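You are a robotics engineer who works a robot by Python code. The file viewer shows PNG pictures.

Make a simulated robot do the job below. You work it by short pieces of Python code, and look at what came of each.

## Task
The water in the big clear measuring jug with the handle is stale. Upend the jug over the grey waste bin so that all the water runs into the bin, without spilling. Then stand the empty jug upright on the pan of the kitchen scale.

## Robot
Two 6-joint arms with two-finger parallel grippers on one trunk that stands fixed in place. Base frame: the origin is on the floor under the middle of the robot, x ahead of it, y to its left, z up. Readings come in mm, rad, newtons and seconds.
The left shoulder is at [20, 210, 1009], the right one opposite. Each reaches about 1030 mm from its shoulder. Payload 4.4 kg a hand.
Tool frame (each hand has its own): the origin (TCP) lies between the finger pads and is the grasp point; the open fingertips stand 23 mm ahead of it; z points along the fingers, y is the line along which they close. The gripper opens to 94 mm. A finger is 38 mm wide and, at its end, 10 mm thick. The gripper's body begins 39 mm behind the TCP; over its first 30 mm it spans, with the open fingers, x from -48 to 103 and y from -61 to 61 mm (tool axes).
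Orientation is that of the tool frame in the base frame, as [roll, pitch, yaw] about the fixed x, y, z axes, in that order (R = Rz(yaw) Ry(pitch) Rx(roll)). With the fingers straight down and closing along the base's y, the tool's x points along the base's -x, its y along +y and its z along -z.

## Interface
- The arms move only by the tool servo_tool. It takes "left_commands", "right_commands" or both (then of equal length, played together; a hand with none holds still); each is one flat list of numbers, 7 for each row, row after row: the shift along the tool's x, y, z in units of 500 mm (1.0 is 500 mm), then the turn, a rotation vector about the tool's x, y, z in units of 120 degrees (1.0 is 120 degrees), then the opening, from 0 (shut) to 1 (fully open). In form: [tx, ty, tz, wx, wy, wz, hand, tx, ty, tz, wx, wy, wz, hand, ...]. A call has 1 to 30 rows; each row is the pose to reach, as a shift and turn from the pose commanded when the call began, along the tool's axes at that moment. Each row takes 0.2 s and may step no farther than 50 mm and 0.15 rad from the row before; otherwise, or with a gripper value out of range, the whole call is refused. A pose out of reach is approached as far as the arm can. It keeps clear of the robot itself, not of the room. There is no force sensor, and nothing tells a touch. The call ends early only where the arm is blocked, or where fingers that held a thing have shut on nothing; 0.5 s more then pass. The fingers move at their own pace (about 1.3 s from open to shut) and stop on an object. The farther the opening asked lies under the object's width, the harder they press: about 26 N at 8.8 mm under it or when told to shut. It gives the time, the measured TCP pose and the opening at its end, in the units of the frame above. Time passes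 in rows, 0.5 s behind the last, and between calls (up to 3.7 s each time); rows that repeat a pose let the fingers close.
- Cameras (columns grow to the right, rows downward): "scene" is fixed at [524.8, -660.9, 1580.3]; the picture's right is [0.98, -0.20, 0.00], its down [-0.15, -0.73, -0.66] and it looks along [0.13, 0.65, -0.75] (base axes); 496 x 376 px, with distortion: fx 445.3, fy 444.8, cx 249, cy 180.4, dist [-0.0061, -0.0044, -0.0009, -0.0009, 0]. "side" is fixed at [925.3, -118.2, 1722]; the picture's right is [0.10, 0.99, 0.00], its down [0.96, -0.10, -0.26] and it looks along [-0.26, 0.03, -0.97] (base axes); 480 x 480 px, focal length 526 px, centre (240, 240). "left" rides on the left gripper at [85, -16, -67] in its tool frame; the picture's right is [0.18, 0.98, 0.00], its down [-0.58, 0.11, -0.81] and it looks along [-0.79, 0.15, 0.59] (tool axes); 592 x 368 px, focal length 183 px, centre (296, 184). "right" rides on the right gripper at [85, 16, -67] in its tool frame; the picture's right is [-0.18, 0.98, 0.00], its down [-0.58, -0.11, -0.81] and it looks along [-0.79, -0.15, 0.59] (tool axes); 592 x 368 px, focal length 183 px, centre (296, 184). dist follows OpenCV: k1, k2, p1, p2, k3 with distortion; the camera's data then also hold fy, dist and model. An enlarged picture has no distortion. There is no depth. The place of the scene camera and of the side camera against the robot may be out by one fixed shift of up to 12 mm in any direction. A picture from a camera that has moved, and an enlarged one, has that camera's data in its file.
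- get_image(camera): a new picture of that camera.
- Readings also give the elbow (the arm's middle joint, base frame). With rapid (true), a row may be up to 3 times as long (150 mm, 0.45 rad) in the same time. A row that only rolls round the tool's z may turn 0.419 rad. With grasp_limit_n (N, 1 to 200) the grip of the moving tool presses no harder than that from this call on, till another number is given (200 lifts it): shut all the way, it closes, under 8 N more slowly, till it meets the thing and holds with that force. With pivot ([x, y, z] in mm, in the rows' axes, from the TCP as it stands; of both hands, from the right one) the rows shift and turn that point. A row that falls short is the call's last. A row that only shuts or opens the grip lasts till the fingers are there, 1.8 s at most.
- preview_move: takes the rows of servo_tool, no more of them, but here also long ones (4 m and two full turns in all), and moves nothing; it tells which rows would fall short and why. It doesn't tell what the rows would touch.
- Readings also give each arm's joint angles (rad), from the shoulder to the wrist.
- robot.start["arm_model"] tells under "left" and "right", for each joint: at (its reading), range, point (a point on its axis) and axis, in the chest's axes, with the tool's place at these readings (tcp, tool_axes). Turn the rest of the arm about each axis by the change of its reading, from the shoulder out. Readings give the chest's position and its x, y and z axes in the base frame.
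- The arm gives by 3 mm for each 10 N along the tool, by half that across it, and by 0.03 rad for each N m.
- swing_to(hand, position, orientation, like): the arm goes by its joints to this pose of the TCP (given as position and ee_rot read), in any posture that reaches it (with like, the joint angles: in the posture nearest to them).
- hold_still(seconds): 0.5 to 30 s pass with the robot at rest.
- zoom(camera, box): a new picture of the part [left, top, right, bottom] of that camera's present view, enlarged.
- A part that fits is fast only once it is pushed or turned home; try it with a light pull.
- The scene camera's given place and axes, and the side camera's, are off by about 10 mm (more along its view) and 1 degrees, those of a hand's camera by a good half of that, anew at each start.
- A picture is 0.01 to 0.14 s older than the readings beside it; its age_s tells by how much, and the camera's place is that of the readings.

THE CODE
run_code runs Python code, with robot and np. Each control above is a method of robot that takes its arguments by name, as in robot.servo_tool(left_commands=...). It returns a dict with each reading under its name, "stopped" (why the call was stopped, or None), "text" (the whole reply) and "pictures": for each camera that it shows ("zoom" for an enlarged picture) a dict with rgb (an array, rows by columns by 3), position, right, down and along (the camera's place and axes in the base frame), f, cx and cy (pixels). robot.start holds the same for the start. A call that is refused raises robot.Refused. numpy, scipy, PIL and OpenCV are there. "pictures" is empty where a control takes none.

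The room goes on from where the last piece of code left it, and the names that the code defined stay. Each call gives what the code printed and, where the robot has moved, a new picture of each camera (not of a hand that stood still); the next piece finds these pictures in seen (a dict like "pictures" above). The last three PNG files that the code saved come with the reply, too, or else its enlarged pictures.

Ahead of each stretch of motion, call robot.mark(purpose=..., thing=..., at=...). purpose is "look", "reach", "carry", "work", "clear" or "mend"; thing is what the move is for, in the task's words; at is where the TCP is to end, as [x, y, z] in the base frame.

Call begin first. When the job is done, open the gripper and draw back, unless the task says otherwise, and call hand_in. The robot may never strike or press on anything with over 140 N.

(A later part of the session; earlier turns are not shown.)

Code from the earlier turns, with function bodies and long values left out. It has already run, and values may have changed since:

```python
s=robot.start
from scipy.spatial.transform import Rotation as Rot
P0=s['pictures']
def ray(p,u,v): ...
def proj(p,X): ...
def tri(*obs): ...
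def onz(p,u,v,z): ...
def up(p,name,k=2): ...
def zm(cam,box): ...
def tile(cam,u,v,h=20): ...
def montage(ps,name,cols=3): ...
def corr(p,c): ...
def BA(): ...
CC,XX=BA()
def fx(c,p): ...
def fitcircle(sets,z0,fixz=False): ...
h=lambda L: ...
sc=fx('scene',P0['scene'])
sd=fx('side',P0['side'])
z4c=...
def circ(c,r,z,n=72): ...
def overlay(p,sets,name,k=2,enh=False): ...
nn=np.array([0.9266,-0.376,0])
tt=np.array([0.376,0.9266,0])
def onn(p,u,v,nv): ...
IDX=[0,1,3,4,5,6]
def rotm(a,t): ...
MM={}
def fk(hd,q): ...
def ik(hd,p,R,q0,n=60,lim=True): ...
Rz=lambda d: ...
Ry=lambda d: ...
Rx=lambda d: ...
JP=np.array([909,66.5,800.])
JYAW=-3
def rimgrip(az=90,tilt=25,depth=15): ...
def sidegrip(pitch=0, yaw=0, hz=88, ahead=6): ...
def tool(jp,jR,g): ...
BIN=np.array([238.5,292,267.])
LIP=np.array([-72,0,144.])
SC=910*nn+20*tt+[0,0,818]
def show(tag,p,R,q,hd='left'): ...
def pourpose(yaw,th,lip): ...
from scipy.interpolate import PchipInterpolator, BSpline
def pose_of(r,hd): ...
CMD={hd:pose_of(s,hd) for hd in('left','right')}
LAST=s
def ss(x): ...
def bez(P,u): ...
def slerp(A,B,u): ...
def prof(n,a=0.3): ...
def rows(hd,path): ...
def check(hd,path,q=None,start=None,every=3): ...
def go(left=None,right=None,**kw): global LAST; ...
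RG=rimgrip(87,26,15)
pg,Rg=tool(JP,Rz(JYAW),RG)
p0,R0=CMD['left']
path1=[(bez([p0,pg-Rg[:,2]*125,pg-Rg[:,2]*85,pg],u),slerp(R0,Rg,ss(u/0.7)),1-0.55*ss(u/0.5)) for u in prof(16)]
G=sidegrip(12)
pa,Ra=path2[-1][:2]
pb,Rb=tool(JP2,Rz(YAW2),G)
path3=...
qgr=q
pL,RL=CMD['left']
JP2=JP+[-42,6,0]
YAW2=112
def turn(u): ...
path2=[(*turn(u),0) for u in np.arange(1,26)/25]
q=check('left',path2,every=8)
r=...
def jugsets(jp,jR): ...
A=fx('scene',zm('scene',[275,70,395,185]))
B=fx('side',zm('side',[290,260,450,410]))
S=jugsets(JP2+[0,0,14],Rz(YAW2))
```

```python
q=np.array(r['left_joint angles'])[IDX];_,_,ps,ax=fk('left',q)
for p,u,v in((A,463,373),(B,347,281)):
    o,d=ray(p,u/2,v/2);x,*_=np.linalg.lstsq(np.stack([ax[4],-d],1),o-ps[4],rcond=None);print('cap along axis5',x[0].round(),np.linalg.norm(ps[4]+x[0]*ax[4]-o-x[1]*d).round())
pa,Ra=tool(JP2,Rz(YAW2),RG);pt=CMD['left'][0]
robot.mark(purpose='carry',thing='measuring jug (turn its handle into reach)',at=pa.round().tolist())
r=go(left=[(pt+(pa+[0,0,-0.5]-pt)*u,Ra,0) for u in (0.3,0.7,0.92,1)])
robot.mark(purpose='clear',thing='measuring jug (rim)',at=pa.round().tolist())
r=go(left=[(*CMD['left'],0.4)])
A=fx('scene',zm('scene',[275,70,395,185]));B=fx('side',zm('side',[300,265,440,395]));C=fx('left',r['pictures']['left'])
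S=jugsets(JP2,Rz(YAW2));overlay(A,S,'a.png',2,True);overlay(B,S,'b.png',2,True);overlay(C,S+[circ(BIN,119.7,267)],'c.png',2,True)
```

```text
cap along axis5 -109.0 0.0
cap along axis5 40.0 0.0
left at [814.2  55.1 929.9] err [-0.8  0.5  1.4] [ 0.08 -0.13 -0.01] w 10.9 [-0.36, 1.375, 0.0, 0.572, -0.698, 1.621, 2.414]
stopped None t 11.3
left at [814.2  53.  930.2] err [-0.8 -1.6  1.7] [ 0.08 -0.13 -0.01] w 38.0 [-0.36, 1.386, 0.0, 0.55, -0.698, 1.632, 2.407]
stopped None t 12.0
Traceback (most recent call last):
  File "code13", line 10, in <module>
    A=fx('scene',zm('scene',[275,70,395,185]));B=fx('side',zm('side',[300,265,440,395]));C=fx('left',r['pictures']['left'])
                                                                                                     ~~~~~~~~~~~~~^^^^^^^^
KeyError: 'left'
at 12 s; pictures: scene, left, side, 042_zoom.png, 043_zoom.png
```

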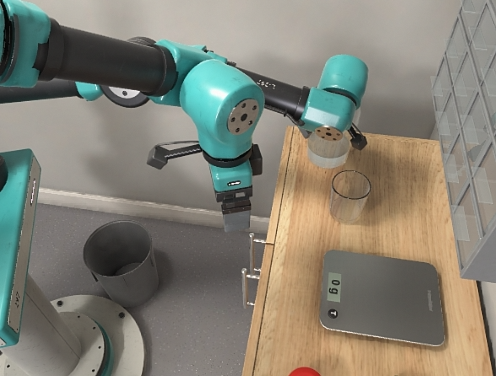

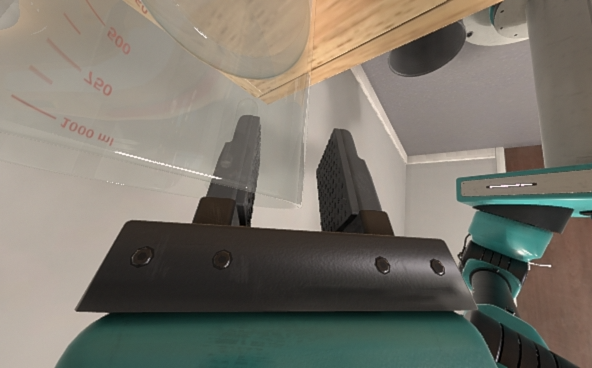

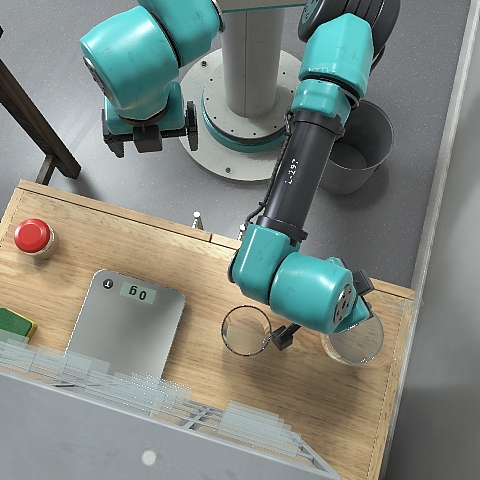

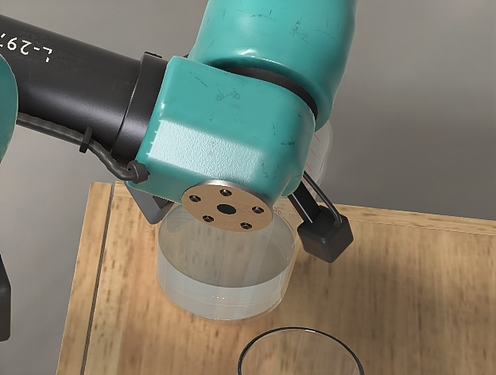

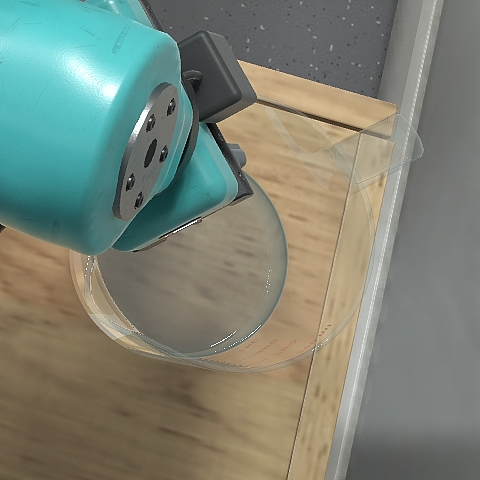

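```python
JP2=np.array([866,71.,800]);YAW2=112
C=fx('left',seen['left'])
S=jugsets(JP2,Rz(YAW2));overlay(B,S,'b.png',2,True);overlay(C,S+[circ(BIN,119.7,267)],'c.png',2,True)
def boxpts(lo,hi,n=(3,5,3)): return np.array(np.meshgrid(*[np.linspace(a,b,k) for a,b,k in zip(lo,hi,n)])).reshape(3,-1).T
def cyl(a,b,r,n=5):
    d=(b-a)/np.linalg.norm(b-a);u=np.cross(d,[.3,.5,.81]);u/=np.linalg.norm(u);v=np.cross(d,u)
    return np.array([a+(b-a)*t+r*(u*np.cos(k)+v*np.sin(k)) for t in np.linspace(0,1,n) for k in np.arange(12)*np.pi/6])
BODY=np.vstack([boxpts([-26,-56,-100],[26,56,-42]),boxpts([-48,-22,-100],[-25,22,-60]),boxpts([70,-32,-95],[105,0,-55])])
def armpts(hd,q,w):
    p,R,ps,ax=fk(hd,q);sg=1 if hd=='left' else -1;a5=ax[4]*sg;W=ps[4]
    fing=np.vstack([boxpts([-19,w/2,-40],[19,w/2+13,23],(3,2,5)),boxpts([-19,-w/2-13,-40],[19,-w/2,23],(3,2,5))])
    return dict(fing=fing@R.T+p,body=(BODY*[1,sg,1])@R.T+p,wrist=np.vstack([cyl(W+a5*42,W-a5*35,43),cyl(W-a5*35,W-a5*110,37),cyl(W,p-R[:,2]*100,42)]),
      fore=cyl(ps[3],W-a5*70,42,10),elbow=np.vstack([cyl(ps[2]-ax[2]*sg*70,ps[2]+ax[2]*sg*90,65),cyl(ps[2],ps[3],55),cyl(ps[1]*.6+ps[2]*.4,ps[2],55)]))
def sbox(P,lo,hi):
    d=np.maximum(np.array(lo)-P,P-np.array(hi));return np.linalg.norm(np.maximum(d,0),axis=1)+np.minimum(d.max(1),0)
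def scyl(P,c,r0,r1,z0,z1):
    r=r0+(r1-r0)*np.clip((P[:,2]-z0)/(z1-z0),0,1)
    d=np.stack([np.hypot(P[:,0]-c[0],P[:,1]-c[1])-r,np.maximum(z0-P[:,2],P[:,2]-z1)],1);return np.linalg.norm(np.maximum(d,0),axis=1)+np.minimum(d.max(1),0)
def env(P,jug=None):
    Q=np.stack([P@nn,P@tt,P[:,2]],1)
    e=dict(counter=sbox(Q,[665,-272,0],[1090,490,800]),knobs=sbox(Q,[618,55,600],[665,165,756]),scale=sbox(Q,[786,-64,800],[1006,103,819]),rack=sbox(Q,[915,-100,1085],[1100,315,1420]),wall=675-Q[:,1],board=Q[:,1]+490,
      glass=scyl(P,[847.7,-106],41,41,800,892),bin=scyl(P,BIN,100,121,0,268),col=scyl(P,[0,0],95,95,0,900),chest=sbox(P,[-130,-210,740],[140,210,900]),jar=scyl(P,JAR,36,36,800,890))
    if jug is not None:e['jug']=scyl(P,jug,50,60,jug[2],jug[2]+144)
    return {k:v.min() for k,v in e.items()}
JAR=onz(sd,32.5,235,870);print('jar',JAR,'chest front',tri((sc,31,149),(sd,366,0.5)))
JUGP=np.vstack([circ([0,0],49+10.5*z/144,z,16) for z in(0,48,96,144)]+[LIP,[103,0,28],[103,0,130]])
from scipy.spatial import cKDTree
def clear(hd,path,q=None,jug=None,held=None,other=None,thr=70):
    q=np.array(LAST[hd+'_joint angles'])[IDX] if q is None else q;best={}
    oh='right' if hd=='left' else 'left';qo=np.array(LAST[oh+'_joint angles'])[IDX]
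    for i,(p,R,g) in enumerate(path):
        q,e=ik(hd,p,R,q,lim=False);parts=armpts(hd,q,g*94)
        if other:qo,_=ik(oh,*other[i][:2],qo)
        T=cKDTree(np.vstack(list(armpts(oh,qo,94).values())))
        if held is not None:
            jR=R@held[1].T;parts['JUG']=JUGP@jR.T+(p-jR@held[0])
        for k,P in parts.items():
            ee=env(P,jug);ee['otherarm']=T.query(P)[0].min()
            for o,d in ee.items():
                if d<best.get((k,o),(thr,))[0]:best[k,o]=(round(d),i)
    print(best)
G=sidegrip(6,0,88,9)
pa,Ra=CMD['left'];pb,Rb=tool(JP2,Rz(YAW2),G);pre=pb-Rb[:,2]*55
def trans(u):
    p=bez([pa,pa+[-8,-8,150],[690,70,1100],pb-Rb[:,2]*190+[0,0,20],pre],u)
    w=np.clip((u-.12)/.88,0,1);w=0.5*w+0.5*ss(w)
    z0,z1=Ra[:,2],Rb[:,2];k=np.cross(z0,z1);k/=np.linalg.norm(k);an=np.arccos(z0@z1)
    roll=Rot.from_matrix((rotm(k,an)@Ra).T@Rb).as_rotvec()[2]
    if roll<0:roll+=2*np.pi
    return p,rotm(k,an*w)@Ra@rotm([0,0,1],roll*w)
path3=[(*trans(u),.4+.04*u) for u in prof(28,.18)]
q=check('left',path3,every=2);clear('left',path3[6:],jug=JP2);clear('left',[(pb,Rb,.44)],q,jug=JP2);show('grasp',pb,Rb,q)
```

```text
jar [ 650.6 -448.3  870. ] chest front (array([172.5, 219.5, 812.1]), [np.float64(24.0), np.float64(24.0)])
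0 [-0.36  1.39  0.54 -0.7   1.64  2.4 ] e 0.0 mg 0.37 tcp [815.  54. 931.] wr [ 830.  -23. 1090.] el [ 458.   72. 1108.] t 238 a5z 0.35
2 [-0.37  1.37  0.54 -0.7   1.66  2.39] e 0.0 mg 0.34 tcp [813.  54. 951.] wr [ 828.  -23. 1109.] el [ 455.   71. 1117.] t 237 a5z 0.35
4 [-0.39  1.31  0.59 -0.69  1.68  2.4 ] e 0.0 mg 0.33 tcp [805.  53. 984.] wr [ 820.  -24. 1143.] el [ 448.   75. 1146.] t 238 a5z 0.35
6 [-0.41  1.16  0.85 -0.73  1.56  2.26] e 0.0 mg 0.45 tcp [ 789.   54. 1015.] wr [ 791.  -26. 1172.] el [ 428.   95. 1209.] t 249 a5z 0.37
8 [-0.43  1.03  1.11 -0.82  1.41  2.01] e 0.0 mg 0.59 tcp [ 770.   58. 1033.] wr [ 752.  -28. 1187.] el [ 403.  115. 1263.] t 258 a5z 0.43
10 [-0.45  0.92  1.36 -0.97  1.26  1.73] e 0.0 mg 0.74 tcp [ 749.   62. 1039.] wr [ 708.  -28. 1186.] el [ 379.  135. 1302.] t 268 a5z 0.5
12 [-0.44  0.84  1.59 -1.19  1.14  1.43] e 0.0 mg 0.87 tcp [ 730.   68. 1034.] wr [ 663.  -25. 1169.] el [ 360.  155. 1328.] t 279 a5z 0.56
14 [-0.42  0.8   1.78 -1.47  1.07  1.15] e 0.0 mg 0.79 tcp [ 714.   75. 1020.] wr [ 622.  -18. 1139.] el [ 352.  174. 1338.] t 293 a5z 0.59
16 [-0.37  0.79  1.92 -1.78  1.08  0.87] e 0.0 mg 0.64 tcp [704.  83. 998.] wr [ 589.   -8. 1097.] el [ 357.  191. 1335.] t 311 a5z 0.56
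18 [-0.3   0.82  2.   -2.07  1.16  0.57] e 0.0 mg 0.56 tcp [702.  93. 972.] wr [ 568.    6. 1049.] el [ 374.  206. 1317.] t 331 a5z 0.5
20 [-0.22  0.88  2.02 -2.31  1.26  0.23] e 0.0 mg 0.55 tcp [709. 104. 943.] wr [561.  24. 999.] el [ 398.  220. 1287.] t 354 a5z 0.44
22 [-0.15  0.96  1.97 -2.5   1.35 -0.1 ] e 0.0 mg 0.36 tcp [729. 117. 917.] wr [571.  44. 954.] el [ 422.  236. 1250.] t 377 a5z 0.42
24 [-0.09  1.01  1.89 -2.62  1.37 -0.33] e 0.0 mg 0.24 tcp [753. 129. 901.] wr [592.  60. 925.] el [ 437.  248. 1221.] t 395 a5z 0.42
26 [-0.06  1.04  1.84 -2.67  1.36 -0.43] e 0.0 mg 0.19 tcp [769. 135. 895.] wr [606.  69. 914.] el [ 443.  254. 1207.] t 402 a5z 0.43
27 [-0.06  1.04  1.83 -2.67  1.36 -0.44] e 0.0 mg 0.19 tcp [771. 136. 895.] wr [608.  70. 913.] el [ 444.  255. 1206.] t 403 a5z 0.43
max step 18.5 0.278 joint 0.17
{('fing', 'jug'): (16, 21), ('fore', 'otherarm'): (52, 4), ('wrist', 'otherarm'): (51, 4), ('body', 'jug'): (52, 21), ('body', 'counter'): (63, 21)}
{('fing', 'counter'): (68, 0), ('fing', 'jug'): (5, 0), ('body', 'counter'): (47, 0), ('body', 'jug'): (4, 0), ('wrist', 'counter'): (66, 0), ('wrist', 'jug'): (63, 0)}
grasp [-0.02  1.09  1.66 -2.7   1.25 -0.49] 0.0 tcp [822. 157. 889.] wrist [658.  91. 907.] elbow [ 454.  263. 1181.] t 414
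at 12 s; pictures: b.png, c.png
```

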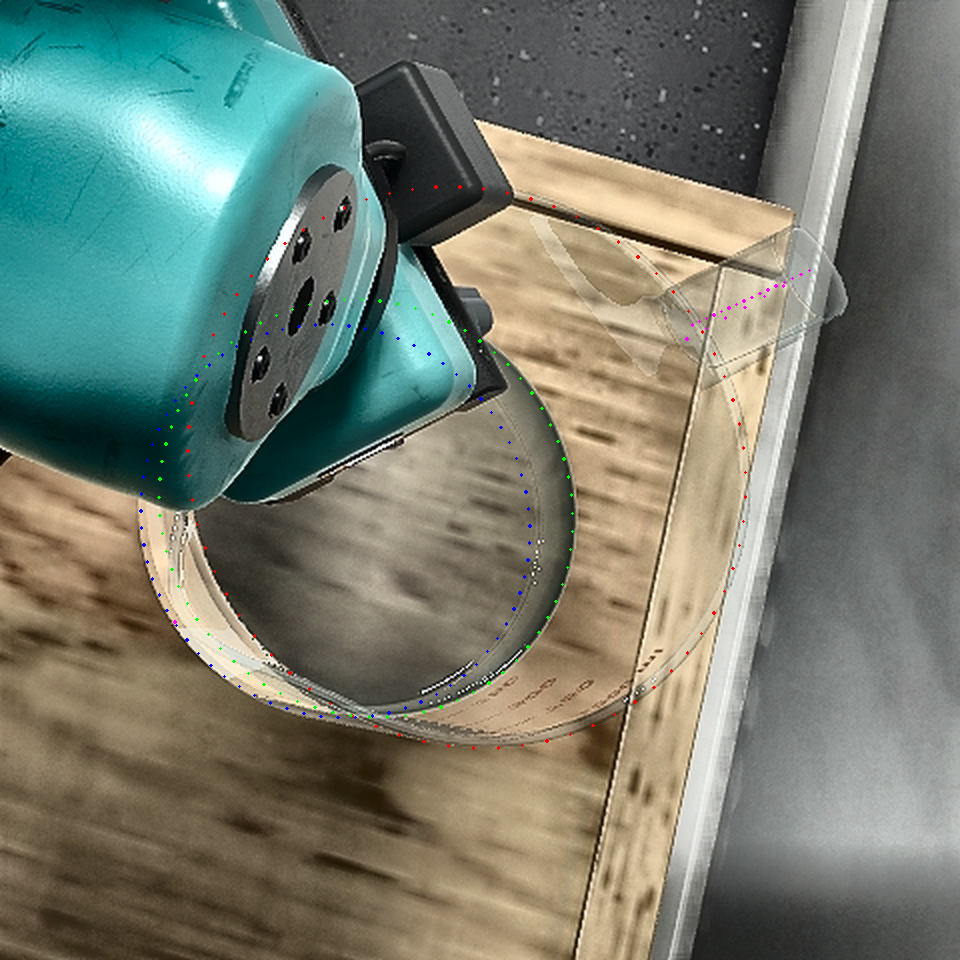

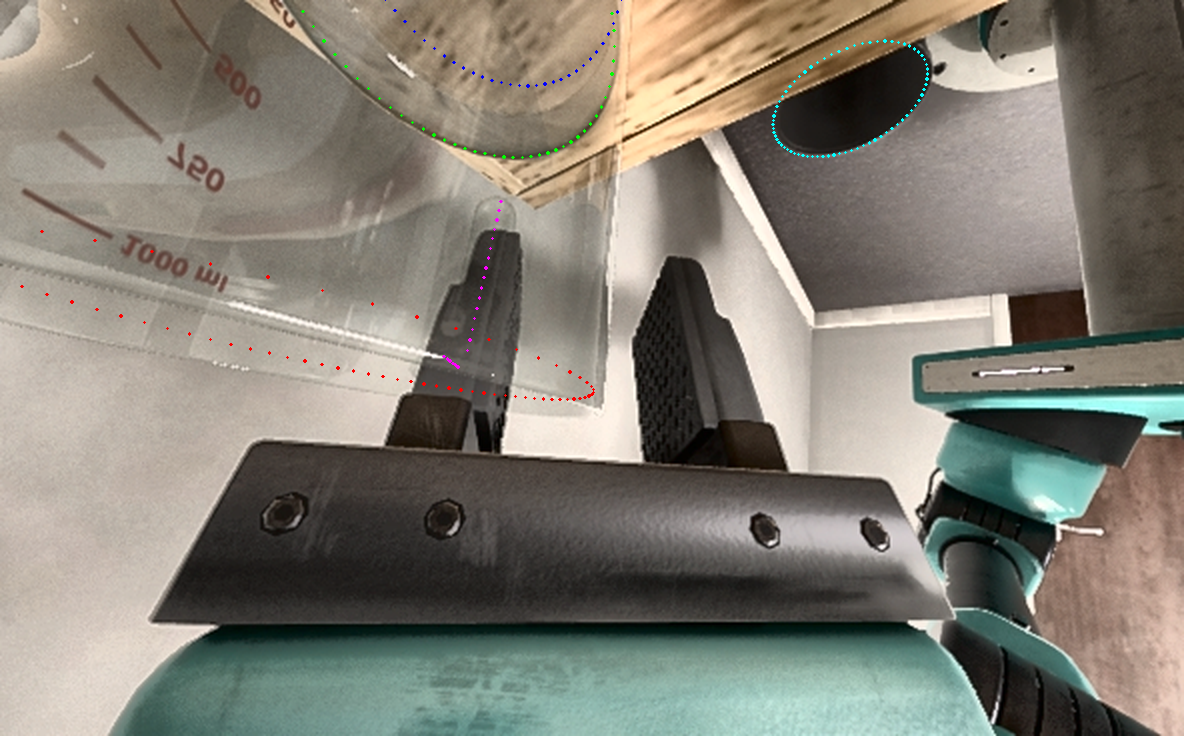

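```python
JP2=np.array([865.5,71.,800]);YAW2=111
pb,Rb=tool(JP2,Rz(YAW2),G);pre=pb-Rb[:,2]*50
path3=[(*trans(u),.4) for u in prof(30,.18)]
pv=robot.preview_move(left_commands=rows('left',path3))['text'];print(pv)
assert 'every row' in pv
robot.mark(purpose='reach',thing='measuring jug (handle)',at=pb.round().tolist())
r=go(left=path3,rapid=True)
A=fx('scene',zm('scene',[265,70,385,185]));B=fx('side',zm('side',[320,235,450,375]));C=fx('left',zm('left',[150,0,450,230]))
S=jugsets(JP2,Rz(YAW2));overlay(A,S,'a.png',2,True);overlay(B,S,'b.png',2,True);overlay(C,S,'c.png',2,True)
```

```text
left hand would fall short: row 21, 22, 23, 24, 25, 26, 27, 28, 29, 30 (row 21: joint 6 at its end (1 is at the shoulder); short by 6.0 mm and 2.67 rad; another posture of the arm reaches the last pose)
Traceback (most recent call last):
  File "code15", line 6, in <module>
    assert 'every row' in pv
           ^^^^^^^^^^^^^^^^^
AssertionError
at 12 s; pictures: scene, side
```

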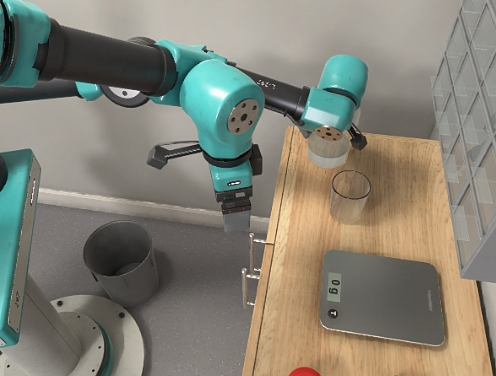

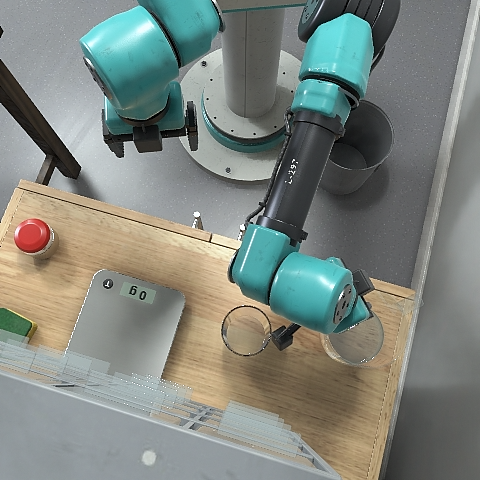

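```python
def rows(hd,path):
    p0,R0=CMD[hd];out=[];prev=np.zeros(3)
    for p,R,g in path:
        v=Rot.from_matrix(R0.T@R).as_rotvec();a=np.linalg.norm(v)
        if a>1e-6:
            v2=v*(1-2*np.pi/a)
            if np.linalg.norm(v2-prev)<np.linalg.norm(v-prev):v=v2
        prev=v;out+=list(R0.T@(p-p0)/500)+list(v/np.radians(120))+[g]
    return [float(x) for x in out]
pv=robot.preview_move(left_commands=rows('left',path3))['text'];print(pv)
assert 'every row' in pv
robot.mark(purpose='reach',thing='measuring jug (handle)',at=pb.round().tolist())
r=go(left=path3,rapid=True)
A=fx('scene',zm('scene',[265,70,385,185]));B=fx('side',zm('side',[320,235,450,375]));C=fx('left',zm('left',[150,0,450,230]))
S=jugsets(JP2,Rz(YAW2));overlay(A,S,'a.png',2,True);overlay(B,S,'b.png',2,True);overlay(C,S,'c.png',2,True)
```

```text
every row is in reach
left at [776.6 138.7 893.6] err [ 0.3 -0.9 -0.6] [ 0.15 -0.25 -0.17] w 38.0 [-0.047, 1.045, 0.0, 1.817, -2.707, 1.342, -0.443]
stopped None t 18.4
at 18 s; pictures: scene, left, side, a.png, b.png, c.png
```

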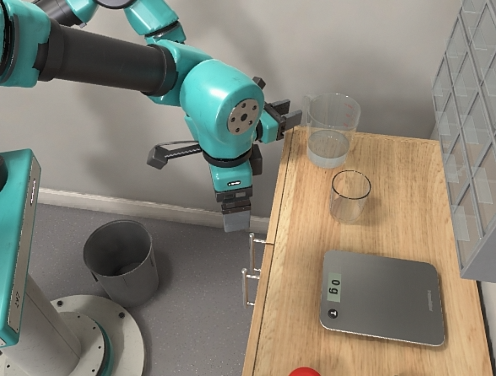

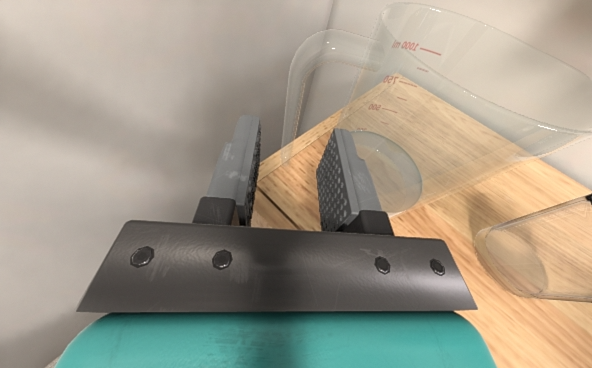

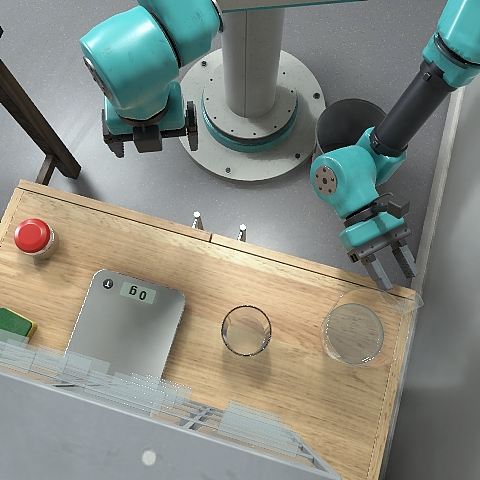

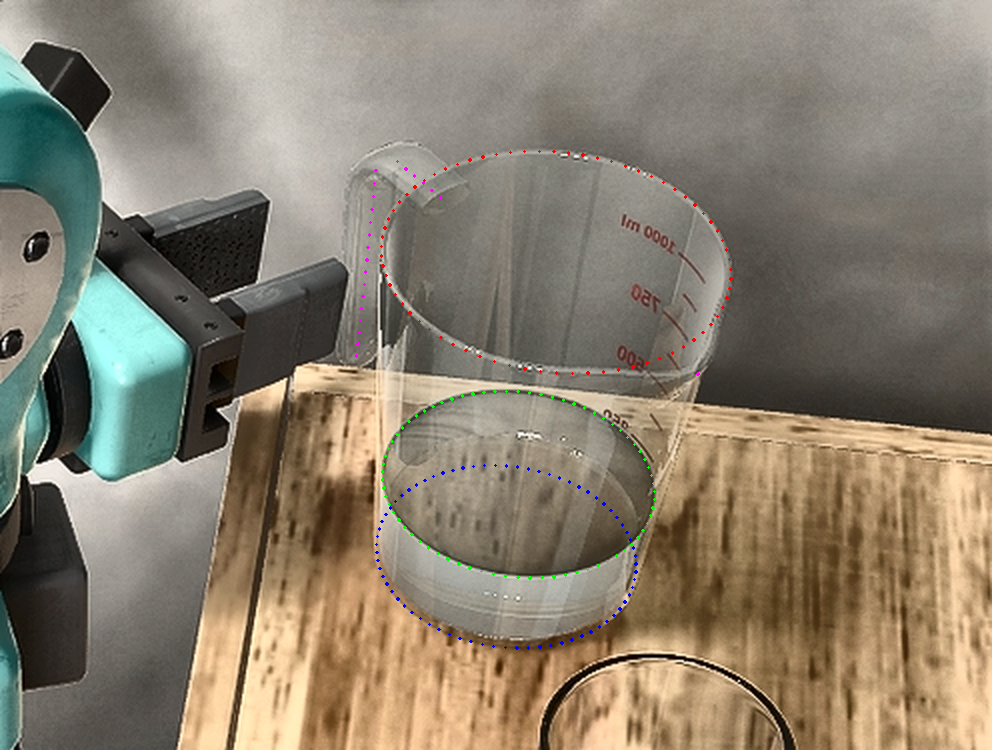

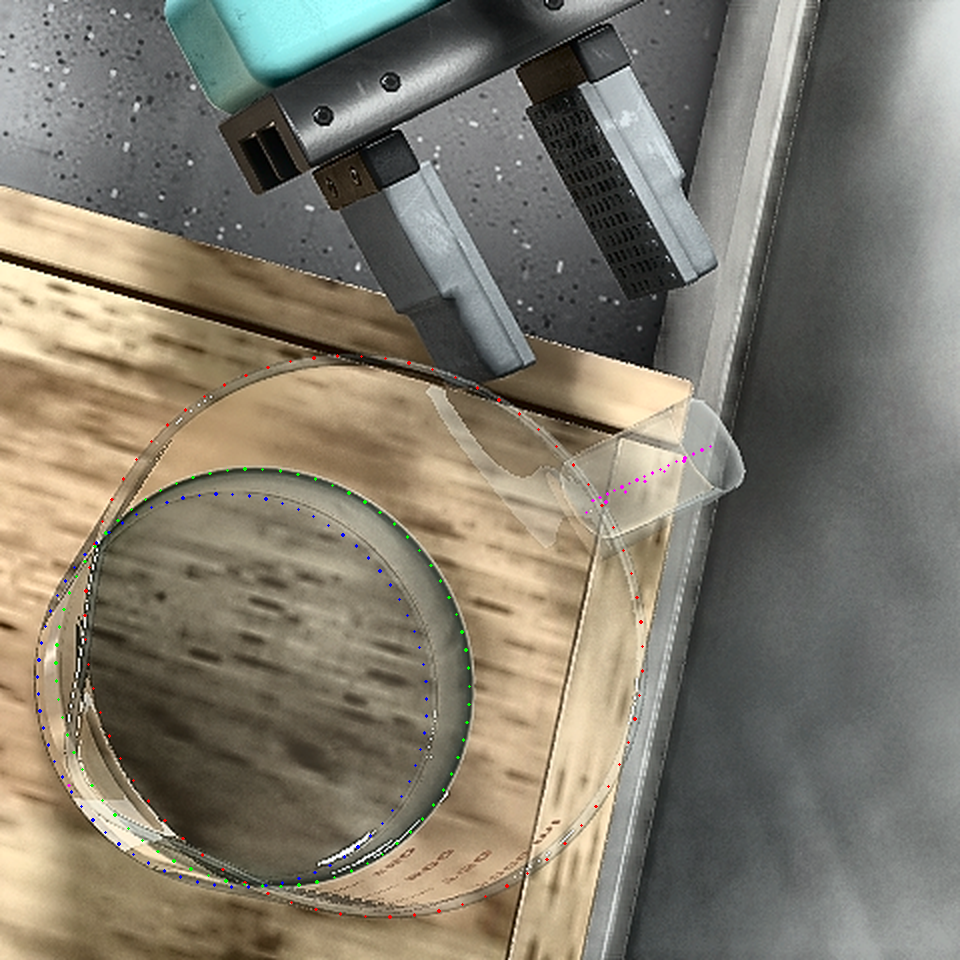

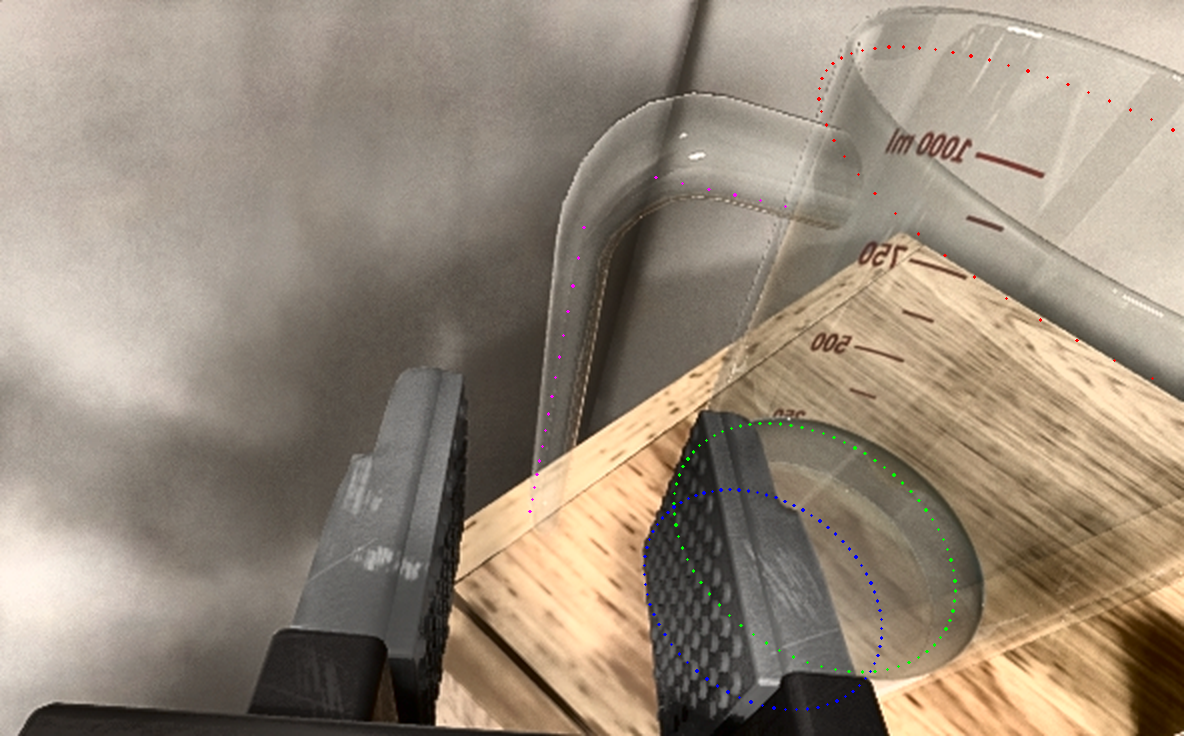

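```python
def inplane(p,u,v,jp,yaw):
    o,d=ray(p,u,v);R=Rz(yaw);o=R.T@(o-jp);d=R.T@d;return (o-d*o[1]/d[1]).round(1)
print('Z4 centre line',[inplane(z4c,u/2,v/2,JP,-3) for u,v in[(640,345),(600,470),(556,608),(540,680)]])
Cr=corr(C,-CC['left'])
for cam in (C,Cr): print([inplane(cam,u/2,v/2,JP2,YAW2) for u,v in[(580,260),(570,340),(557,440),(850,178)]])
p,R=pose_of(r,'left')
F=np.array([[19,sy*y,z] for sy in(-1,1) for y,z in[(19,23),(29,23),(19,0),(19,-23)]]+[[-19,sy*19,23] for sy in(-1,1)],float)@R.T+p
overlay(B,[F],'b.png',2,True);overlay(Cr,S+[F],'c.png',2,True)
```

```text
Z4 centre line [array([ 96.1,   0. , 108.6]), array([95.5,  0. , 80.5]), array([94.7,  0. , 48.2]), array([95.7,  0. , 30.5])]
[array([ 95.6,   0. , 113.7]), array([94.3,  0. , 95.1]), array([92.4,  0. , 63.2]), array([ 51. ,   0. , 137.6])]
[array([100.4,  -0. , 117.7]), array([99.2,  0. , 99.3]), array([97.4,  0. , 67.7]), array([ 56.1,   0. , 141.4])]
at 18 s; pictures: b.png, c.png
```

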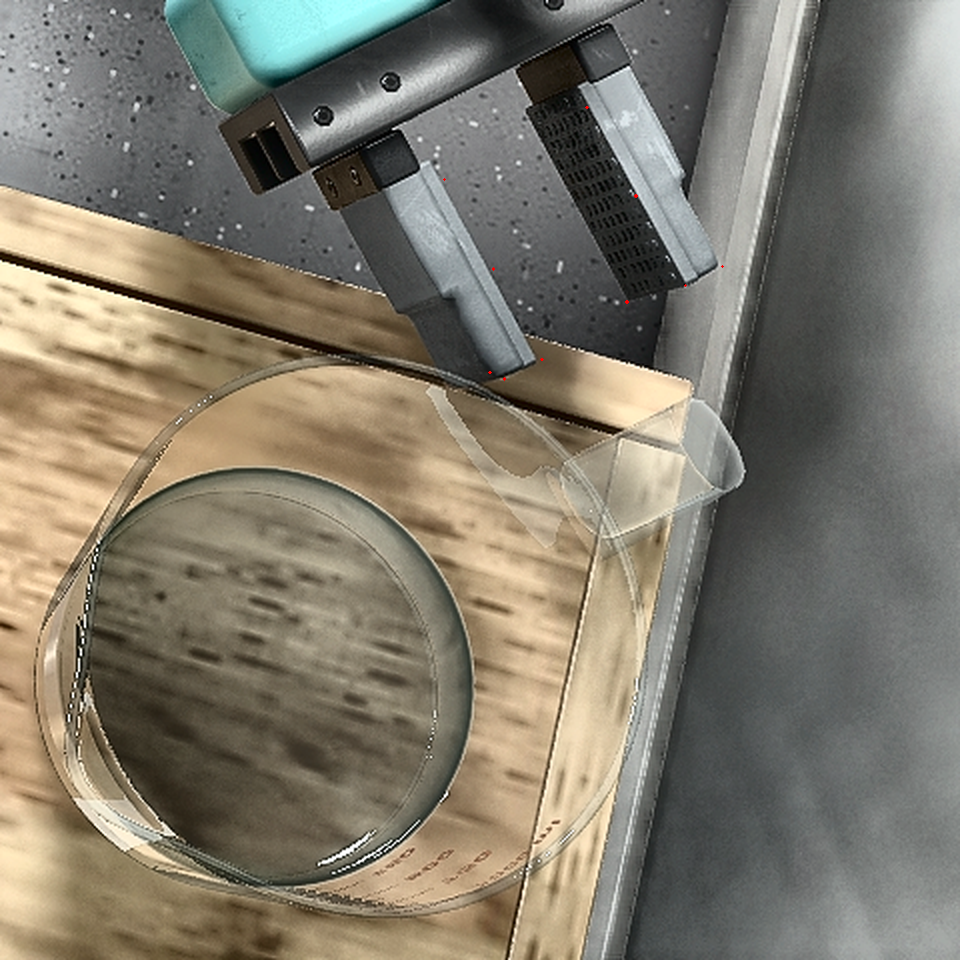

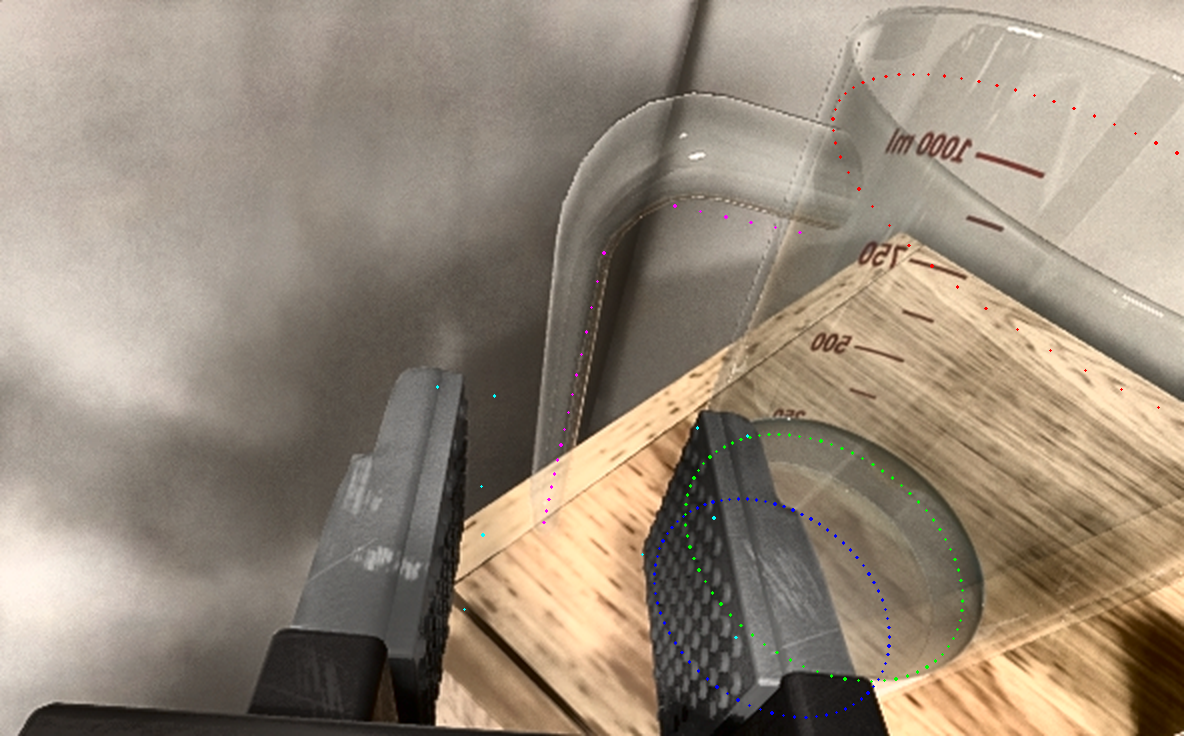

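```python
G=(G[0]+[0.3,0,0],Ry(1.5)@G[1])
pb,Rb=tool(JP2,Rz(YAW2),G);p0,R0=CMD['left']
robot.mark(purpose='reach',thing='measuring jug (handle)',at=pb.round().tolist())
r=go(left=[(p0+(pb-p0)*u,slerp(R0,Rb,u),.4-.05*u) for u in prof(6)]+[(pb,Rb,0)])
print(r['left_gripper_width'])
if 5<r['left_gripper_width']<22:
    path=[(*tool(JP2+np.array([-6*u*u,0,30*u]),Rz(YAW2)@Ry(1.5*u),G),0) for u in prof(5)]
    robot.mark(purpose='carry',thing='measuring jug',at=path[-1][0].round().tolist())
    r=go(left=path)
def jugpose(p,R): jR=R@G[1].T;return p-jR@G[0],jR
A=fx('scene',zm('scene',[265,60,385,185]));B=fx('side',zm('side',[315,235,455,375]))
S=jugsets(*jugpose(*CMD['left']));overlay(A,S,'a.png',2,True);overlay(B,S,'b.png',2,True)
```

```text
left at [822.5 157.3 890.4] err [-0.1 -0.4  1.5] [-0.54  0.09 -0.19] w 9.7 [-0.016, 1.084, 0.0, 1.665, -2.724, 1.229, -0.449]
stopped None t 20.6
9.7
left at [815.5 158.4 917.4] err [-0.3 -1.4  1. ] [-0.1  -0.22 -0.12] w 9.7 [-0.028, 1.03, 0.0, 1.707, -2.716, 1.223, -0.435]
stopped None t 22.1
at 22 s; pictures: scene, left, side, a.png, b.png
```

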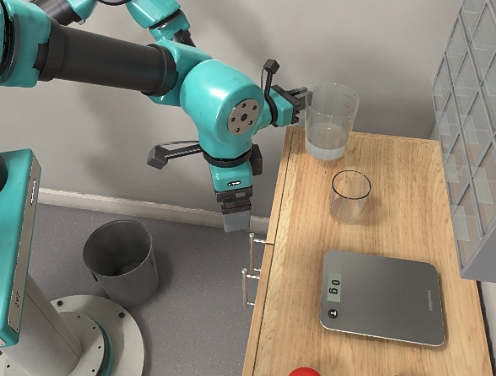

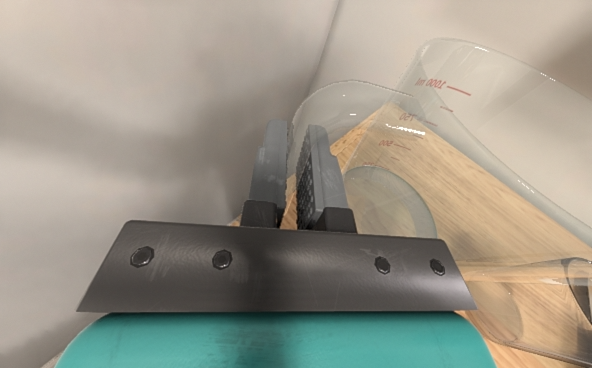

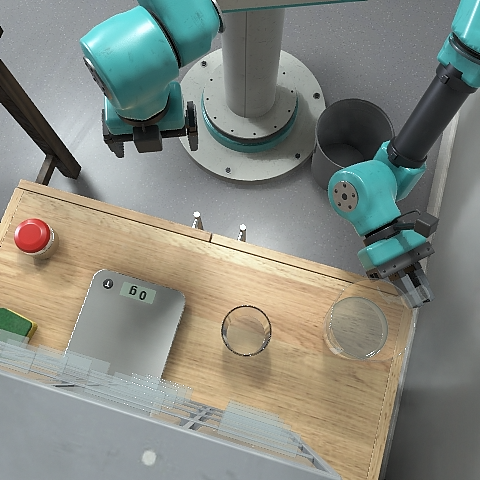

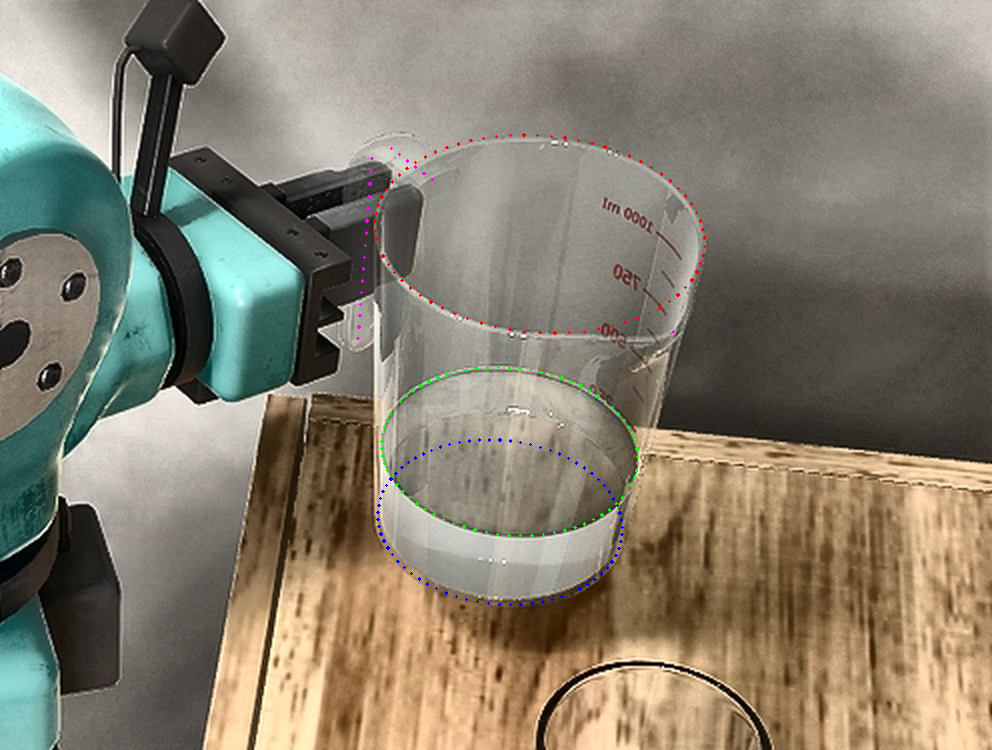

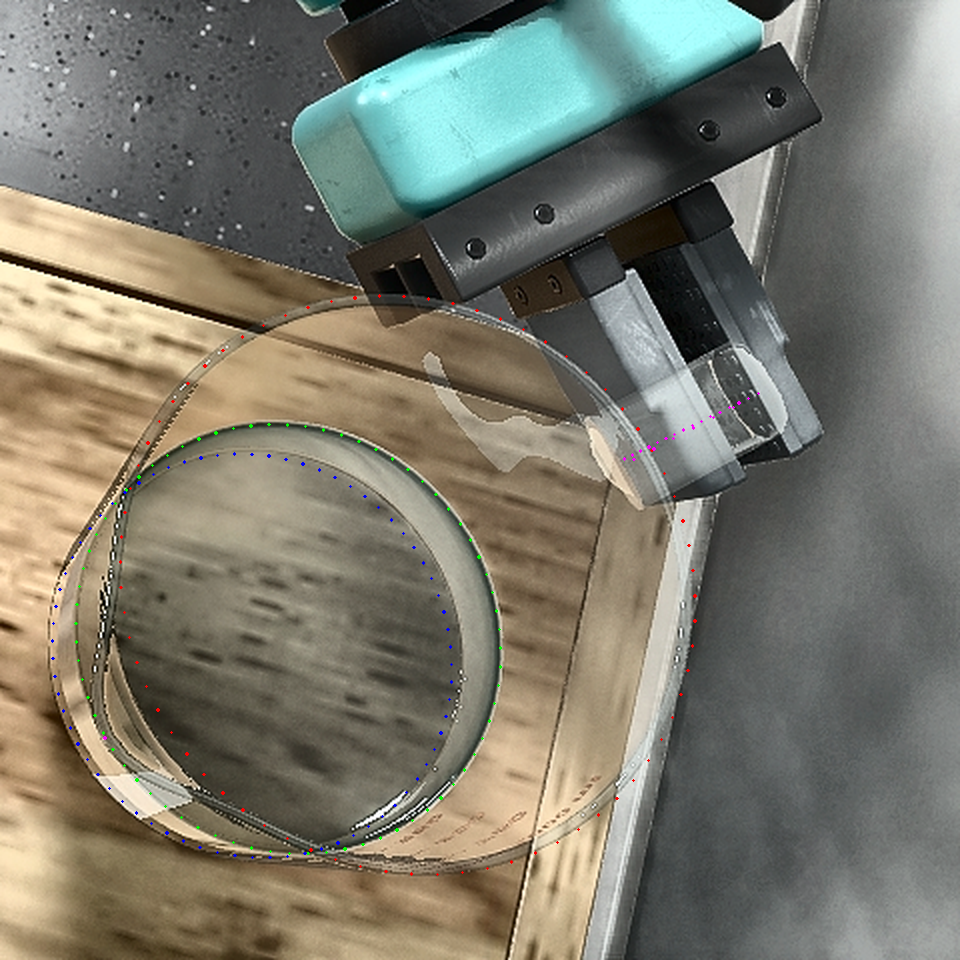

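```python
REF=zm('left',[260,20,592,300])
PY=222;pd=-Rz(PY)[:,0]
TH=[0,25,45,62,75,90,110,135,160]
f_z=PchipInterpolator(TH,[520,450,392,348,328,320,322,345,380]);f_d=PchipInterpolator(TH,[30,15,-8,-22,-24,-22,-22,-32,-50])
def pour(th): return tool(*pourpose(PY,th,[*(BIN+pd*f_d(th))[:2],f_z(th)]),G)
j0,jR0=jugpose(*CMD['left']);j1,jR1=jugpose(*pour(25))
def carry(u):
    jp=bez([j0,j0+[-250,60,45],[450,190,880],[420,240,620],j1+[110,15,70],j1],u)
    yaw=YAW2+(PY-YAW2)*ss((u-.05)/.92)
    return tool(jp,Rz(yaw)@Ry(1.5-26.5*ss((u-.78)/.22)),G)
path4=[(*carry(u),0) for u in prof(30,.27)]
q=check('left',path4,every=2);clear('left',path4,held=G,thr=90)
path5=[(*pour(t),0) for t in np.linspace(25,160,28)[1:]]
q2=check('left',path5,q,path4[-1],2);clear('left',path5,q,held=G,thr=90)
print(robot.preview_move(left_commands=rows('left',path4[1::2]+path5[::2]))['text'])
```

```text
0 [-0.03  1.03  1.72 -2.72  1.23 -0.43] e 0.0 mg 0.15 tcp [812. 161. 917.] wr [648.  99. 935.] el [ 441.  272. 1207.] t 417 a5z 0.47
2 [-0.02  0.98  1.82 -2.73  1.28 -0.41] e 0.0 mg 0.13 tcp [785. 167. 922.] wr [620. 105. 940.] el [ 432.  281. 1223.] t 423 a5z 0.44
4 [-0.    0.91  1.99 -2.76  1.37 -0.36] e 0.0 mg 0.11 tcp [732. 181. 930.] wr [568. 118. 948.] el [ 414.  298. 1248.] t 431 a5z 0.4
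6 [ 0.01  0.84  2.22 -2.73  1.53 -0.3 ] e 0.0 mg 0.13 tcp [657. 199. 935.] wr [495. 128. 953.] el [ 394.  312. 1273.] t 438 a5z 0.34
8 [ 0.    0.82  2.47 -2.58  1.77 -0.17] e 0.0 mg 0.1 tcp [565. 216. 928.] wr [415. 125. 946.] el [ 390.  310. 1280.] t 434 a5z 0.22
9 [-0.03  0.85  2.57 -2.43  1.89 -0.05] e 0.1 mg -0.0 tcp [521. 222. 917.] wr [380. 117. 935.] el [ 398.  297. 1274.] t 425 a5z 0.1
10 [-0.07  0.9   2.65 -2.23  1.97  0.12] e 0.0 mg -0.08 tcp [479. 226. 901.] wr [351. 105. 919.] el [ 411.  272. 1262.] t 406 a5z -0.06
11 [-0.15  0.97  2.69 -1.98  1.98  0.31] e 0.0 mg -0.13 tcp [441. 228. 880.] wr [329.  92. 899.] el [ 425.  233. 1245.] t 376 a5z -0.26
12 [-0.23  1.06  2.7  -1.73  1.92  0.49] e 0.0 mg -0.14 tcp [405. 226. 855.] wr [312.  77. 874.] el [ 437.  186. 1223.] t 337 a5z -0.42
13 [-0.3   1.15  2.68 -1.53  1.82  0.62] e 0.0 mg -0.12 tcp [372. 223. 827.] wr [301.  62. 845.] el [ 445.  139. 1196.] t 296 a5z -0.54
14 [-0.35  1.25  2.63 -1.36  1.69  0.7 ] e 0.0 mg -0.07 tcp [343. 218. 794.] wr [295.  48. 813.] el [ 449.   99. 1164.] t 261 a5z -0.6
15 [-0.38  1.34  2.56 -1.22  1.58  0.74] e 0.0 mg 0.0 tcp [316. 211. 759.] wr [293.  36. 778.] el [ 451.   69. 1129.] t 233 a5z -0.63
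16 [-0.4   1.43  2.48 -1.11  1.47  0.76] e 0.0 mg 0.08 tcp [292. 203. 722.] wr [294.  27. 741.] el [ 453.   48. 1092.] t 214 a5z -0.65
18 [-0.38  1.6   2.3  -0.91  1.32  0.75] e 0.0 mg 0.26 tcp [248. 186. 646.] wr [296.  17. 664.] el [ 453.   29. 1016.] t 197 a5z -0.64
20 [-0.33  1.75  2.13 -0.77  1.22  0.72] e 0.0 mg 0.3 tcp [207. 170. 571.] wr [291.  16. 589.] el [448.  30. 940.] t 196 a5z -0.62
22 [-0.24  1.85  2.01 -0.71  1.17  0.58] e 0.0 mg 0.21 tcp [175. 166. 520.] wr [284.  28. 539.] el [446.  53. 887.] t 217 a5z -0.62
24 [-0.15  1.89  1.98 -0.72  1.16  0.4 ] e 0.0 mg 0.17 tcp [155. 174. 496.] wr [275.  46. 513.] el [446.  86. 855.] t 247 a5z -0.64
26 [-0.1   1.93  1.96 -0.76  1.15  0.34] e 0.0 mg 0.13 tcp [138. 178. 480.] wr [261.  52. 497.] el [442. 100. 833.] t 258 a5z -0.67
28 [-0.09  1.95  1.96 -0.77  1.14  0.34] e 0.0 mg 0.11 tcp [127. 178. 472.] wr [250.  52. 489.] el [437. 100. 822.] t 257 a5z -0.68
29 [-0.09  1.96  1.95 -0.77  1.14  0.35] e 0.0 mg 0.1 tcp [125. 178. 471.] wr [248.  52. 488.] el [436. 100. 820.] t 257 a5z -0.68
max step 47.7 0.144 joint 0.25
{('body', 'counter'): (77, 0), ('JUG', 'counter'): (29, 0), ('JUG', 'glass'): (86, 0), ('wrist', 'chest'): (46, 16), ('fore', 'chest'): (68, 15), ('body', 'chest'): (74, 19), ('elbow', 'chest'): (21, 29), ('wrist', 'col'): (61, 29), ('body', 'col'): (57, 29), ('JUG', 'bin'): (61, 29), ('fore', 'col'): (86, 29)}
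0 [-0.1   1.96  1.95 -0.76  1.13  0.25] e 0.0 mg 0.1 tcp [123. 176. 472.] wr [247.  51. 488.] el [435.  97. 820.] t 254 a5z -0.68
2 [-0.11  1.96  1.94 -0.73  1.13  0.06] e 0.0 mg 0.09 tcp [121. 174. 472.] wr [247.  51. 487.] el [434.  94. 819.] t 251 a5z -0.67
4 [-0.09  1.96  1.93 -0.72  1.15 -0.12] e 0.0 mg 0.1 tcp [123. 176. 472.] wr [251.  54. 484.] el [436. 103. 817.] t 259 a5z -0.67
6 [-0.04  1.95  1.92 -0.74  1.19 -0.29] e 0.0 mg 0.11 tcp [131. 183. 470.] wr [260.  63. 480.] el [439. 122. 815.] t 278 a5z -0.67
8 [ 0.02  1.92  1.91 -0.77  1.25 -0.46] e 0.0 mg 0.14 tcp [146. 196. 473.] wr [276.  77. 480.] el [445. 150. 818.] t 306 a5z -0.67
10 [ 0.08  1.88  1.91 -0.8   1.32 -0.65] e 0.0 mg 0.18 tcp [165. 214. 480.] wr [296.  95. 484.] el [452. 180. 825.] t 337 a5z -0.66
12 [ 0.14  1.84  1.91 -0.83  1.39 -0.84] e 0.0 mg 0.22 tcp [187. 234. 488.] wr [319. 115. 489.] el [457. 210. 835.] t 367 a5z -0.65
14 [ 0.18  1.8   1.89 -0.85  1.46 -1.04] e 0.0 mg 0.26 tcp [210. 254. 496.] wr [341. 135. 493.] el [460. 237. 845.] t 392 a5z -0.63
16 [ 0.23  1.77  1.86 -0.88  1.53 -1.24] e 0.0 mg 0.29 tcp [232. 275. 499.] wr [363. 155. 493.] el [460. 260. 851.] t 414 a5z -0.6
18 [ 0.26  1.74  1.83 -0.91  1.6  -1.45] e 0.0 mg 0.32 tcp [254. 293. 501.] wr [383. 173. 493.] el [459. 279. 855.] t 431 a5z -0.58
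20 [ 0.29  1.72  1.8  -0.93  1.65 -1.66] e 0.0 mg 0.33 tcp [272. 310. 504.] wr [400. 189. 492.] el [457. 294. 858.] t 444 a5z -0.55
22 [ 0.31  1.72  1.76 -0.97  1.7  -1.86] e 0.0 mg 0.3 tcp [288. 325. 501.] wr [415. 202. 487.] el [454. 305. 857.] t 454 a5z -0.52
24 [ 0.34  1.72  1.72 -1.    1.75 -2.07] e 0.0 mg 0.26 tcp [301. 337. 496.] wr [426. 212. 481.] el [451. 314. 852.] t 460 a5z -0.5
26 [ 0.35  1.73  1.68 -1.03  1.78 -2.26] e 0.0 mg 0.22 tcp [311. 345. 489.] wr [434. 219. 472.] el [447. 319. 845.] t 463 a5z -0.48
max step 15.6 0.087 joint 0.1
{('body', 'col'): (54, 2), ('wrist', 'col'): (60, 1), ('fore', 'col'): (85, 2), ('elbow', 'chest'): (20, 2), ('JUG', 'bin'): (39, 3), ('JUG', 'col'): (73, 4)}
left hand would fall short: row 5, 6, 7, 8, 9, 10, 11 (row 5: joint 3 at its end (1 is at the shoulder); short by 4.0 mm and 0.0 rad; another posture of the arm reaches the last pose)
at 22 s; pictures: scene, side, 058_zoom.png
```

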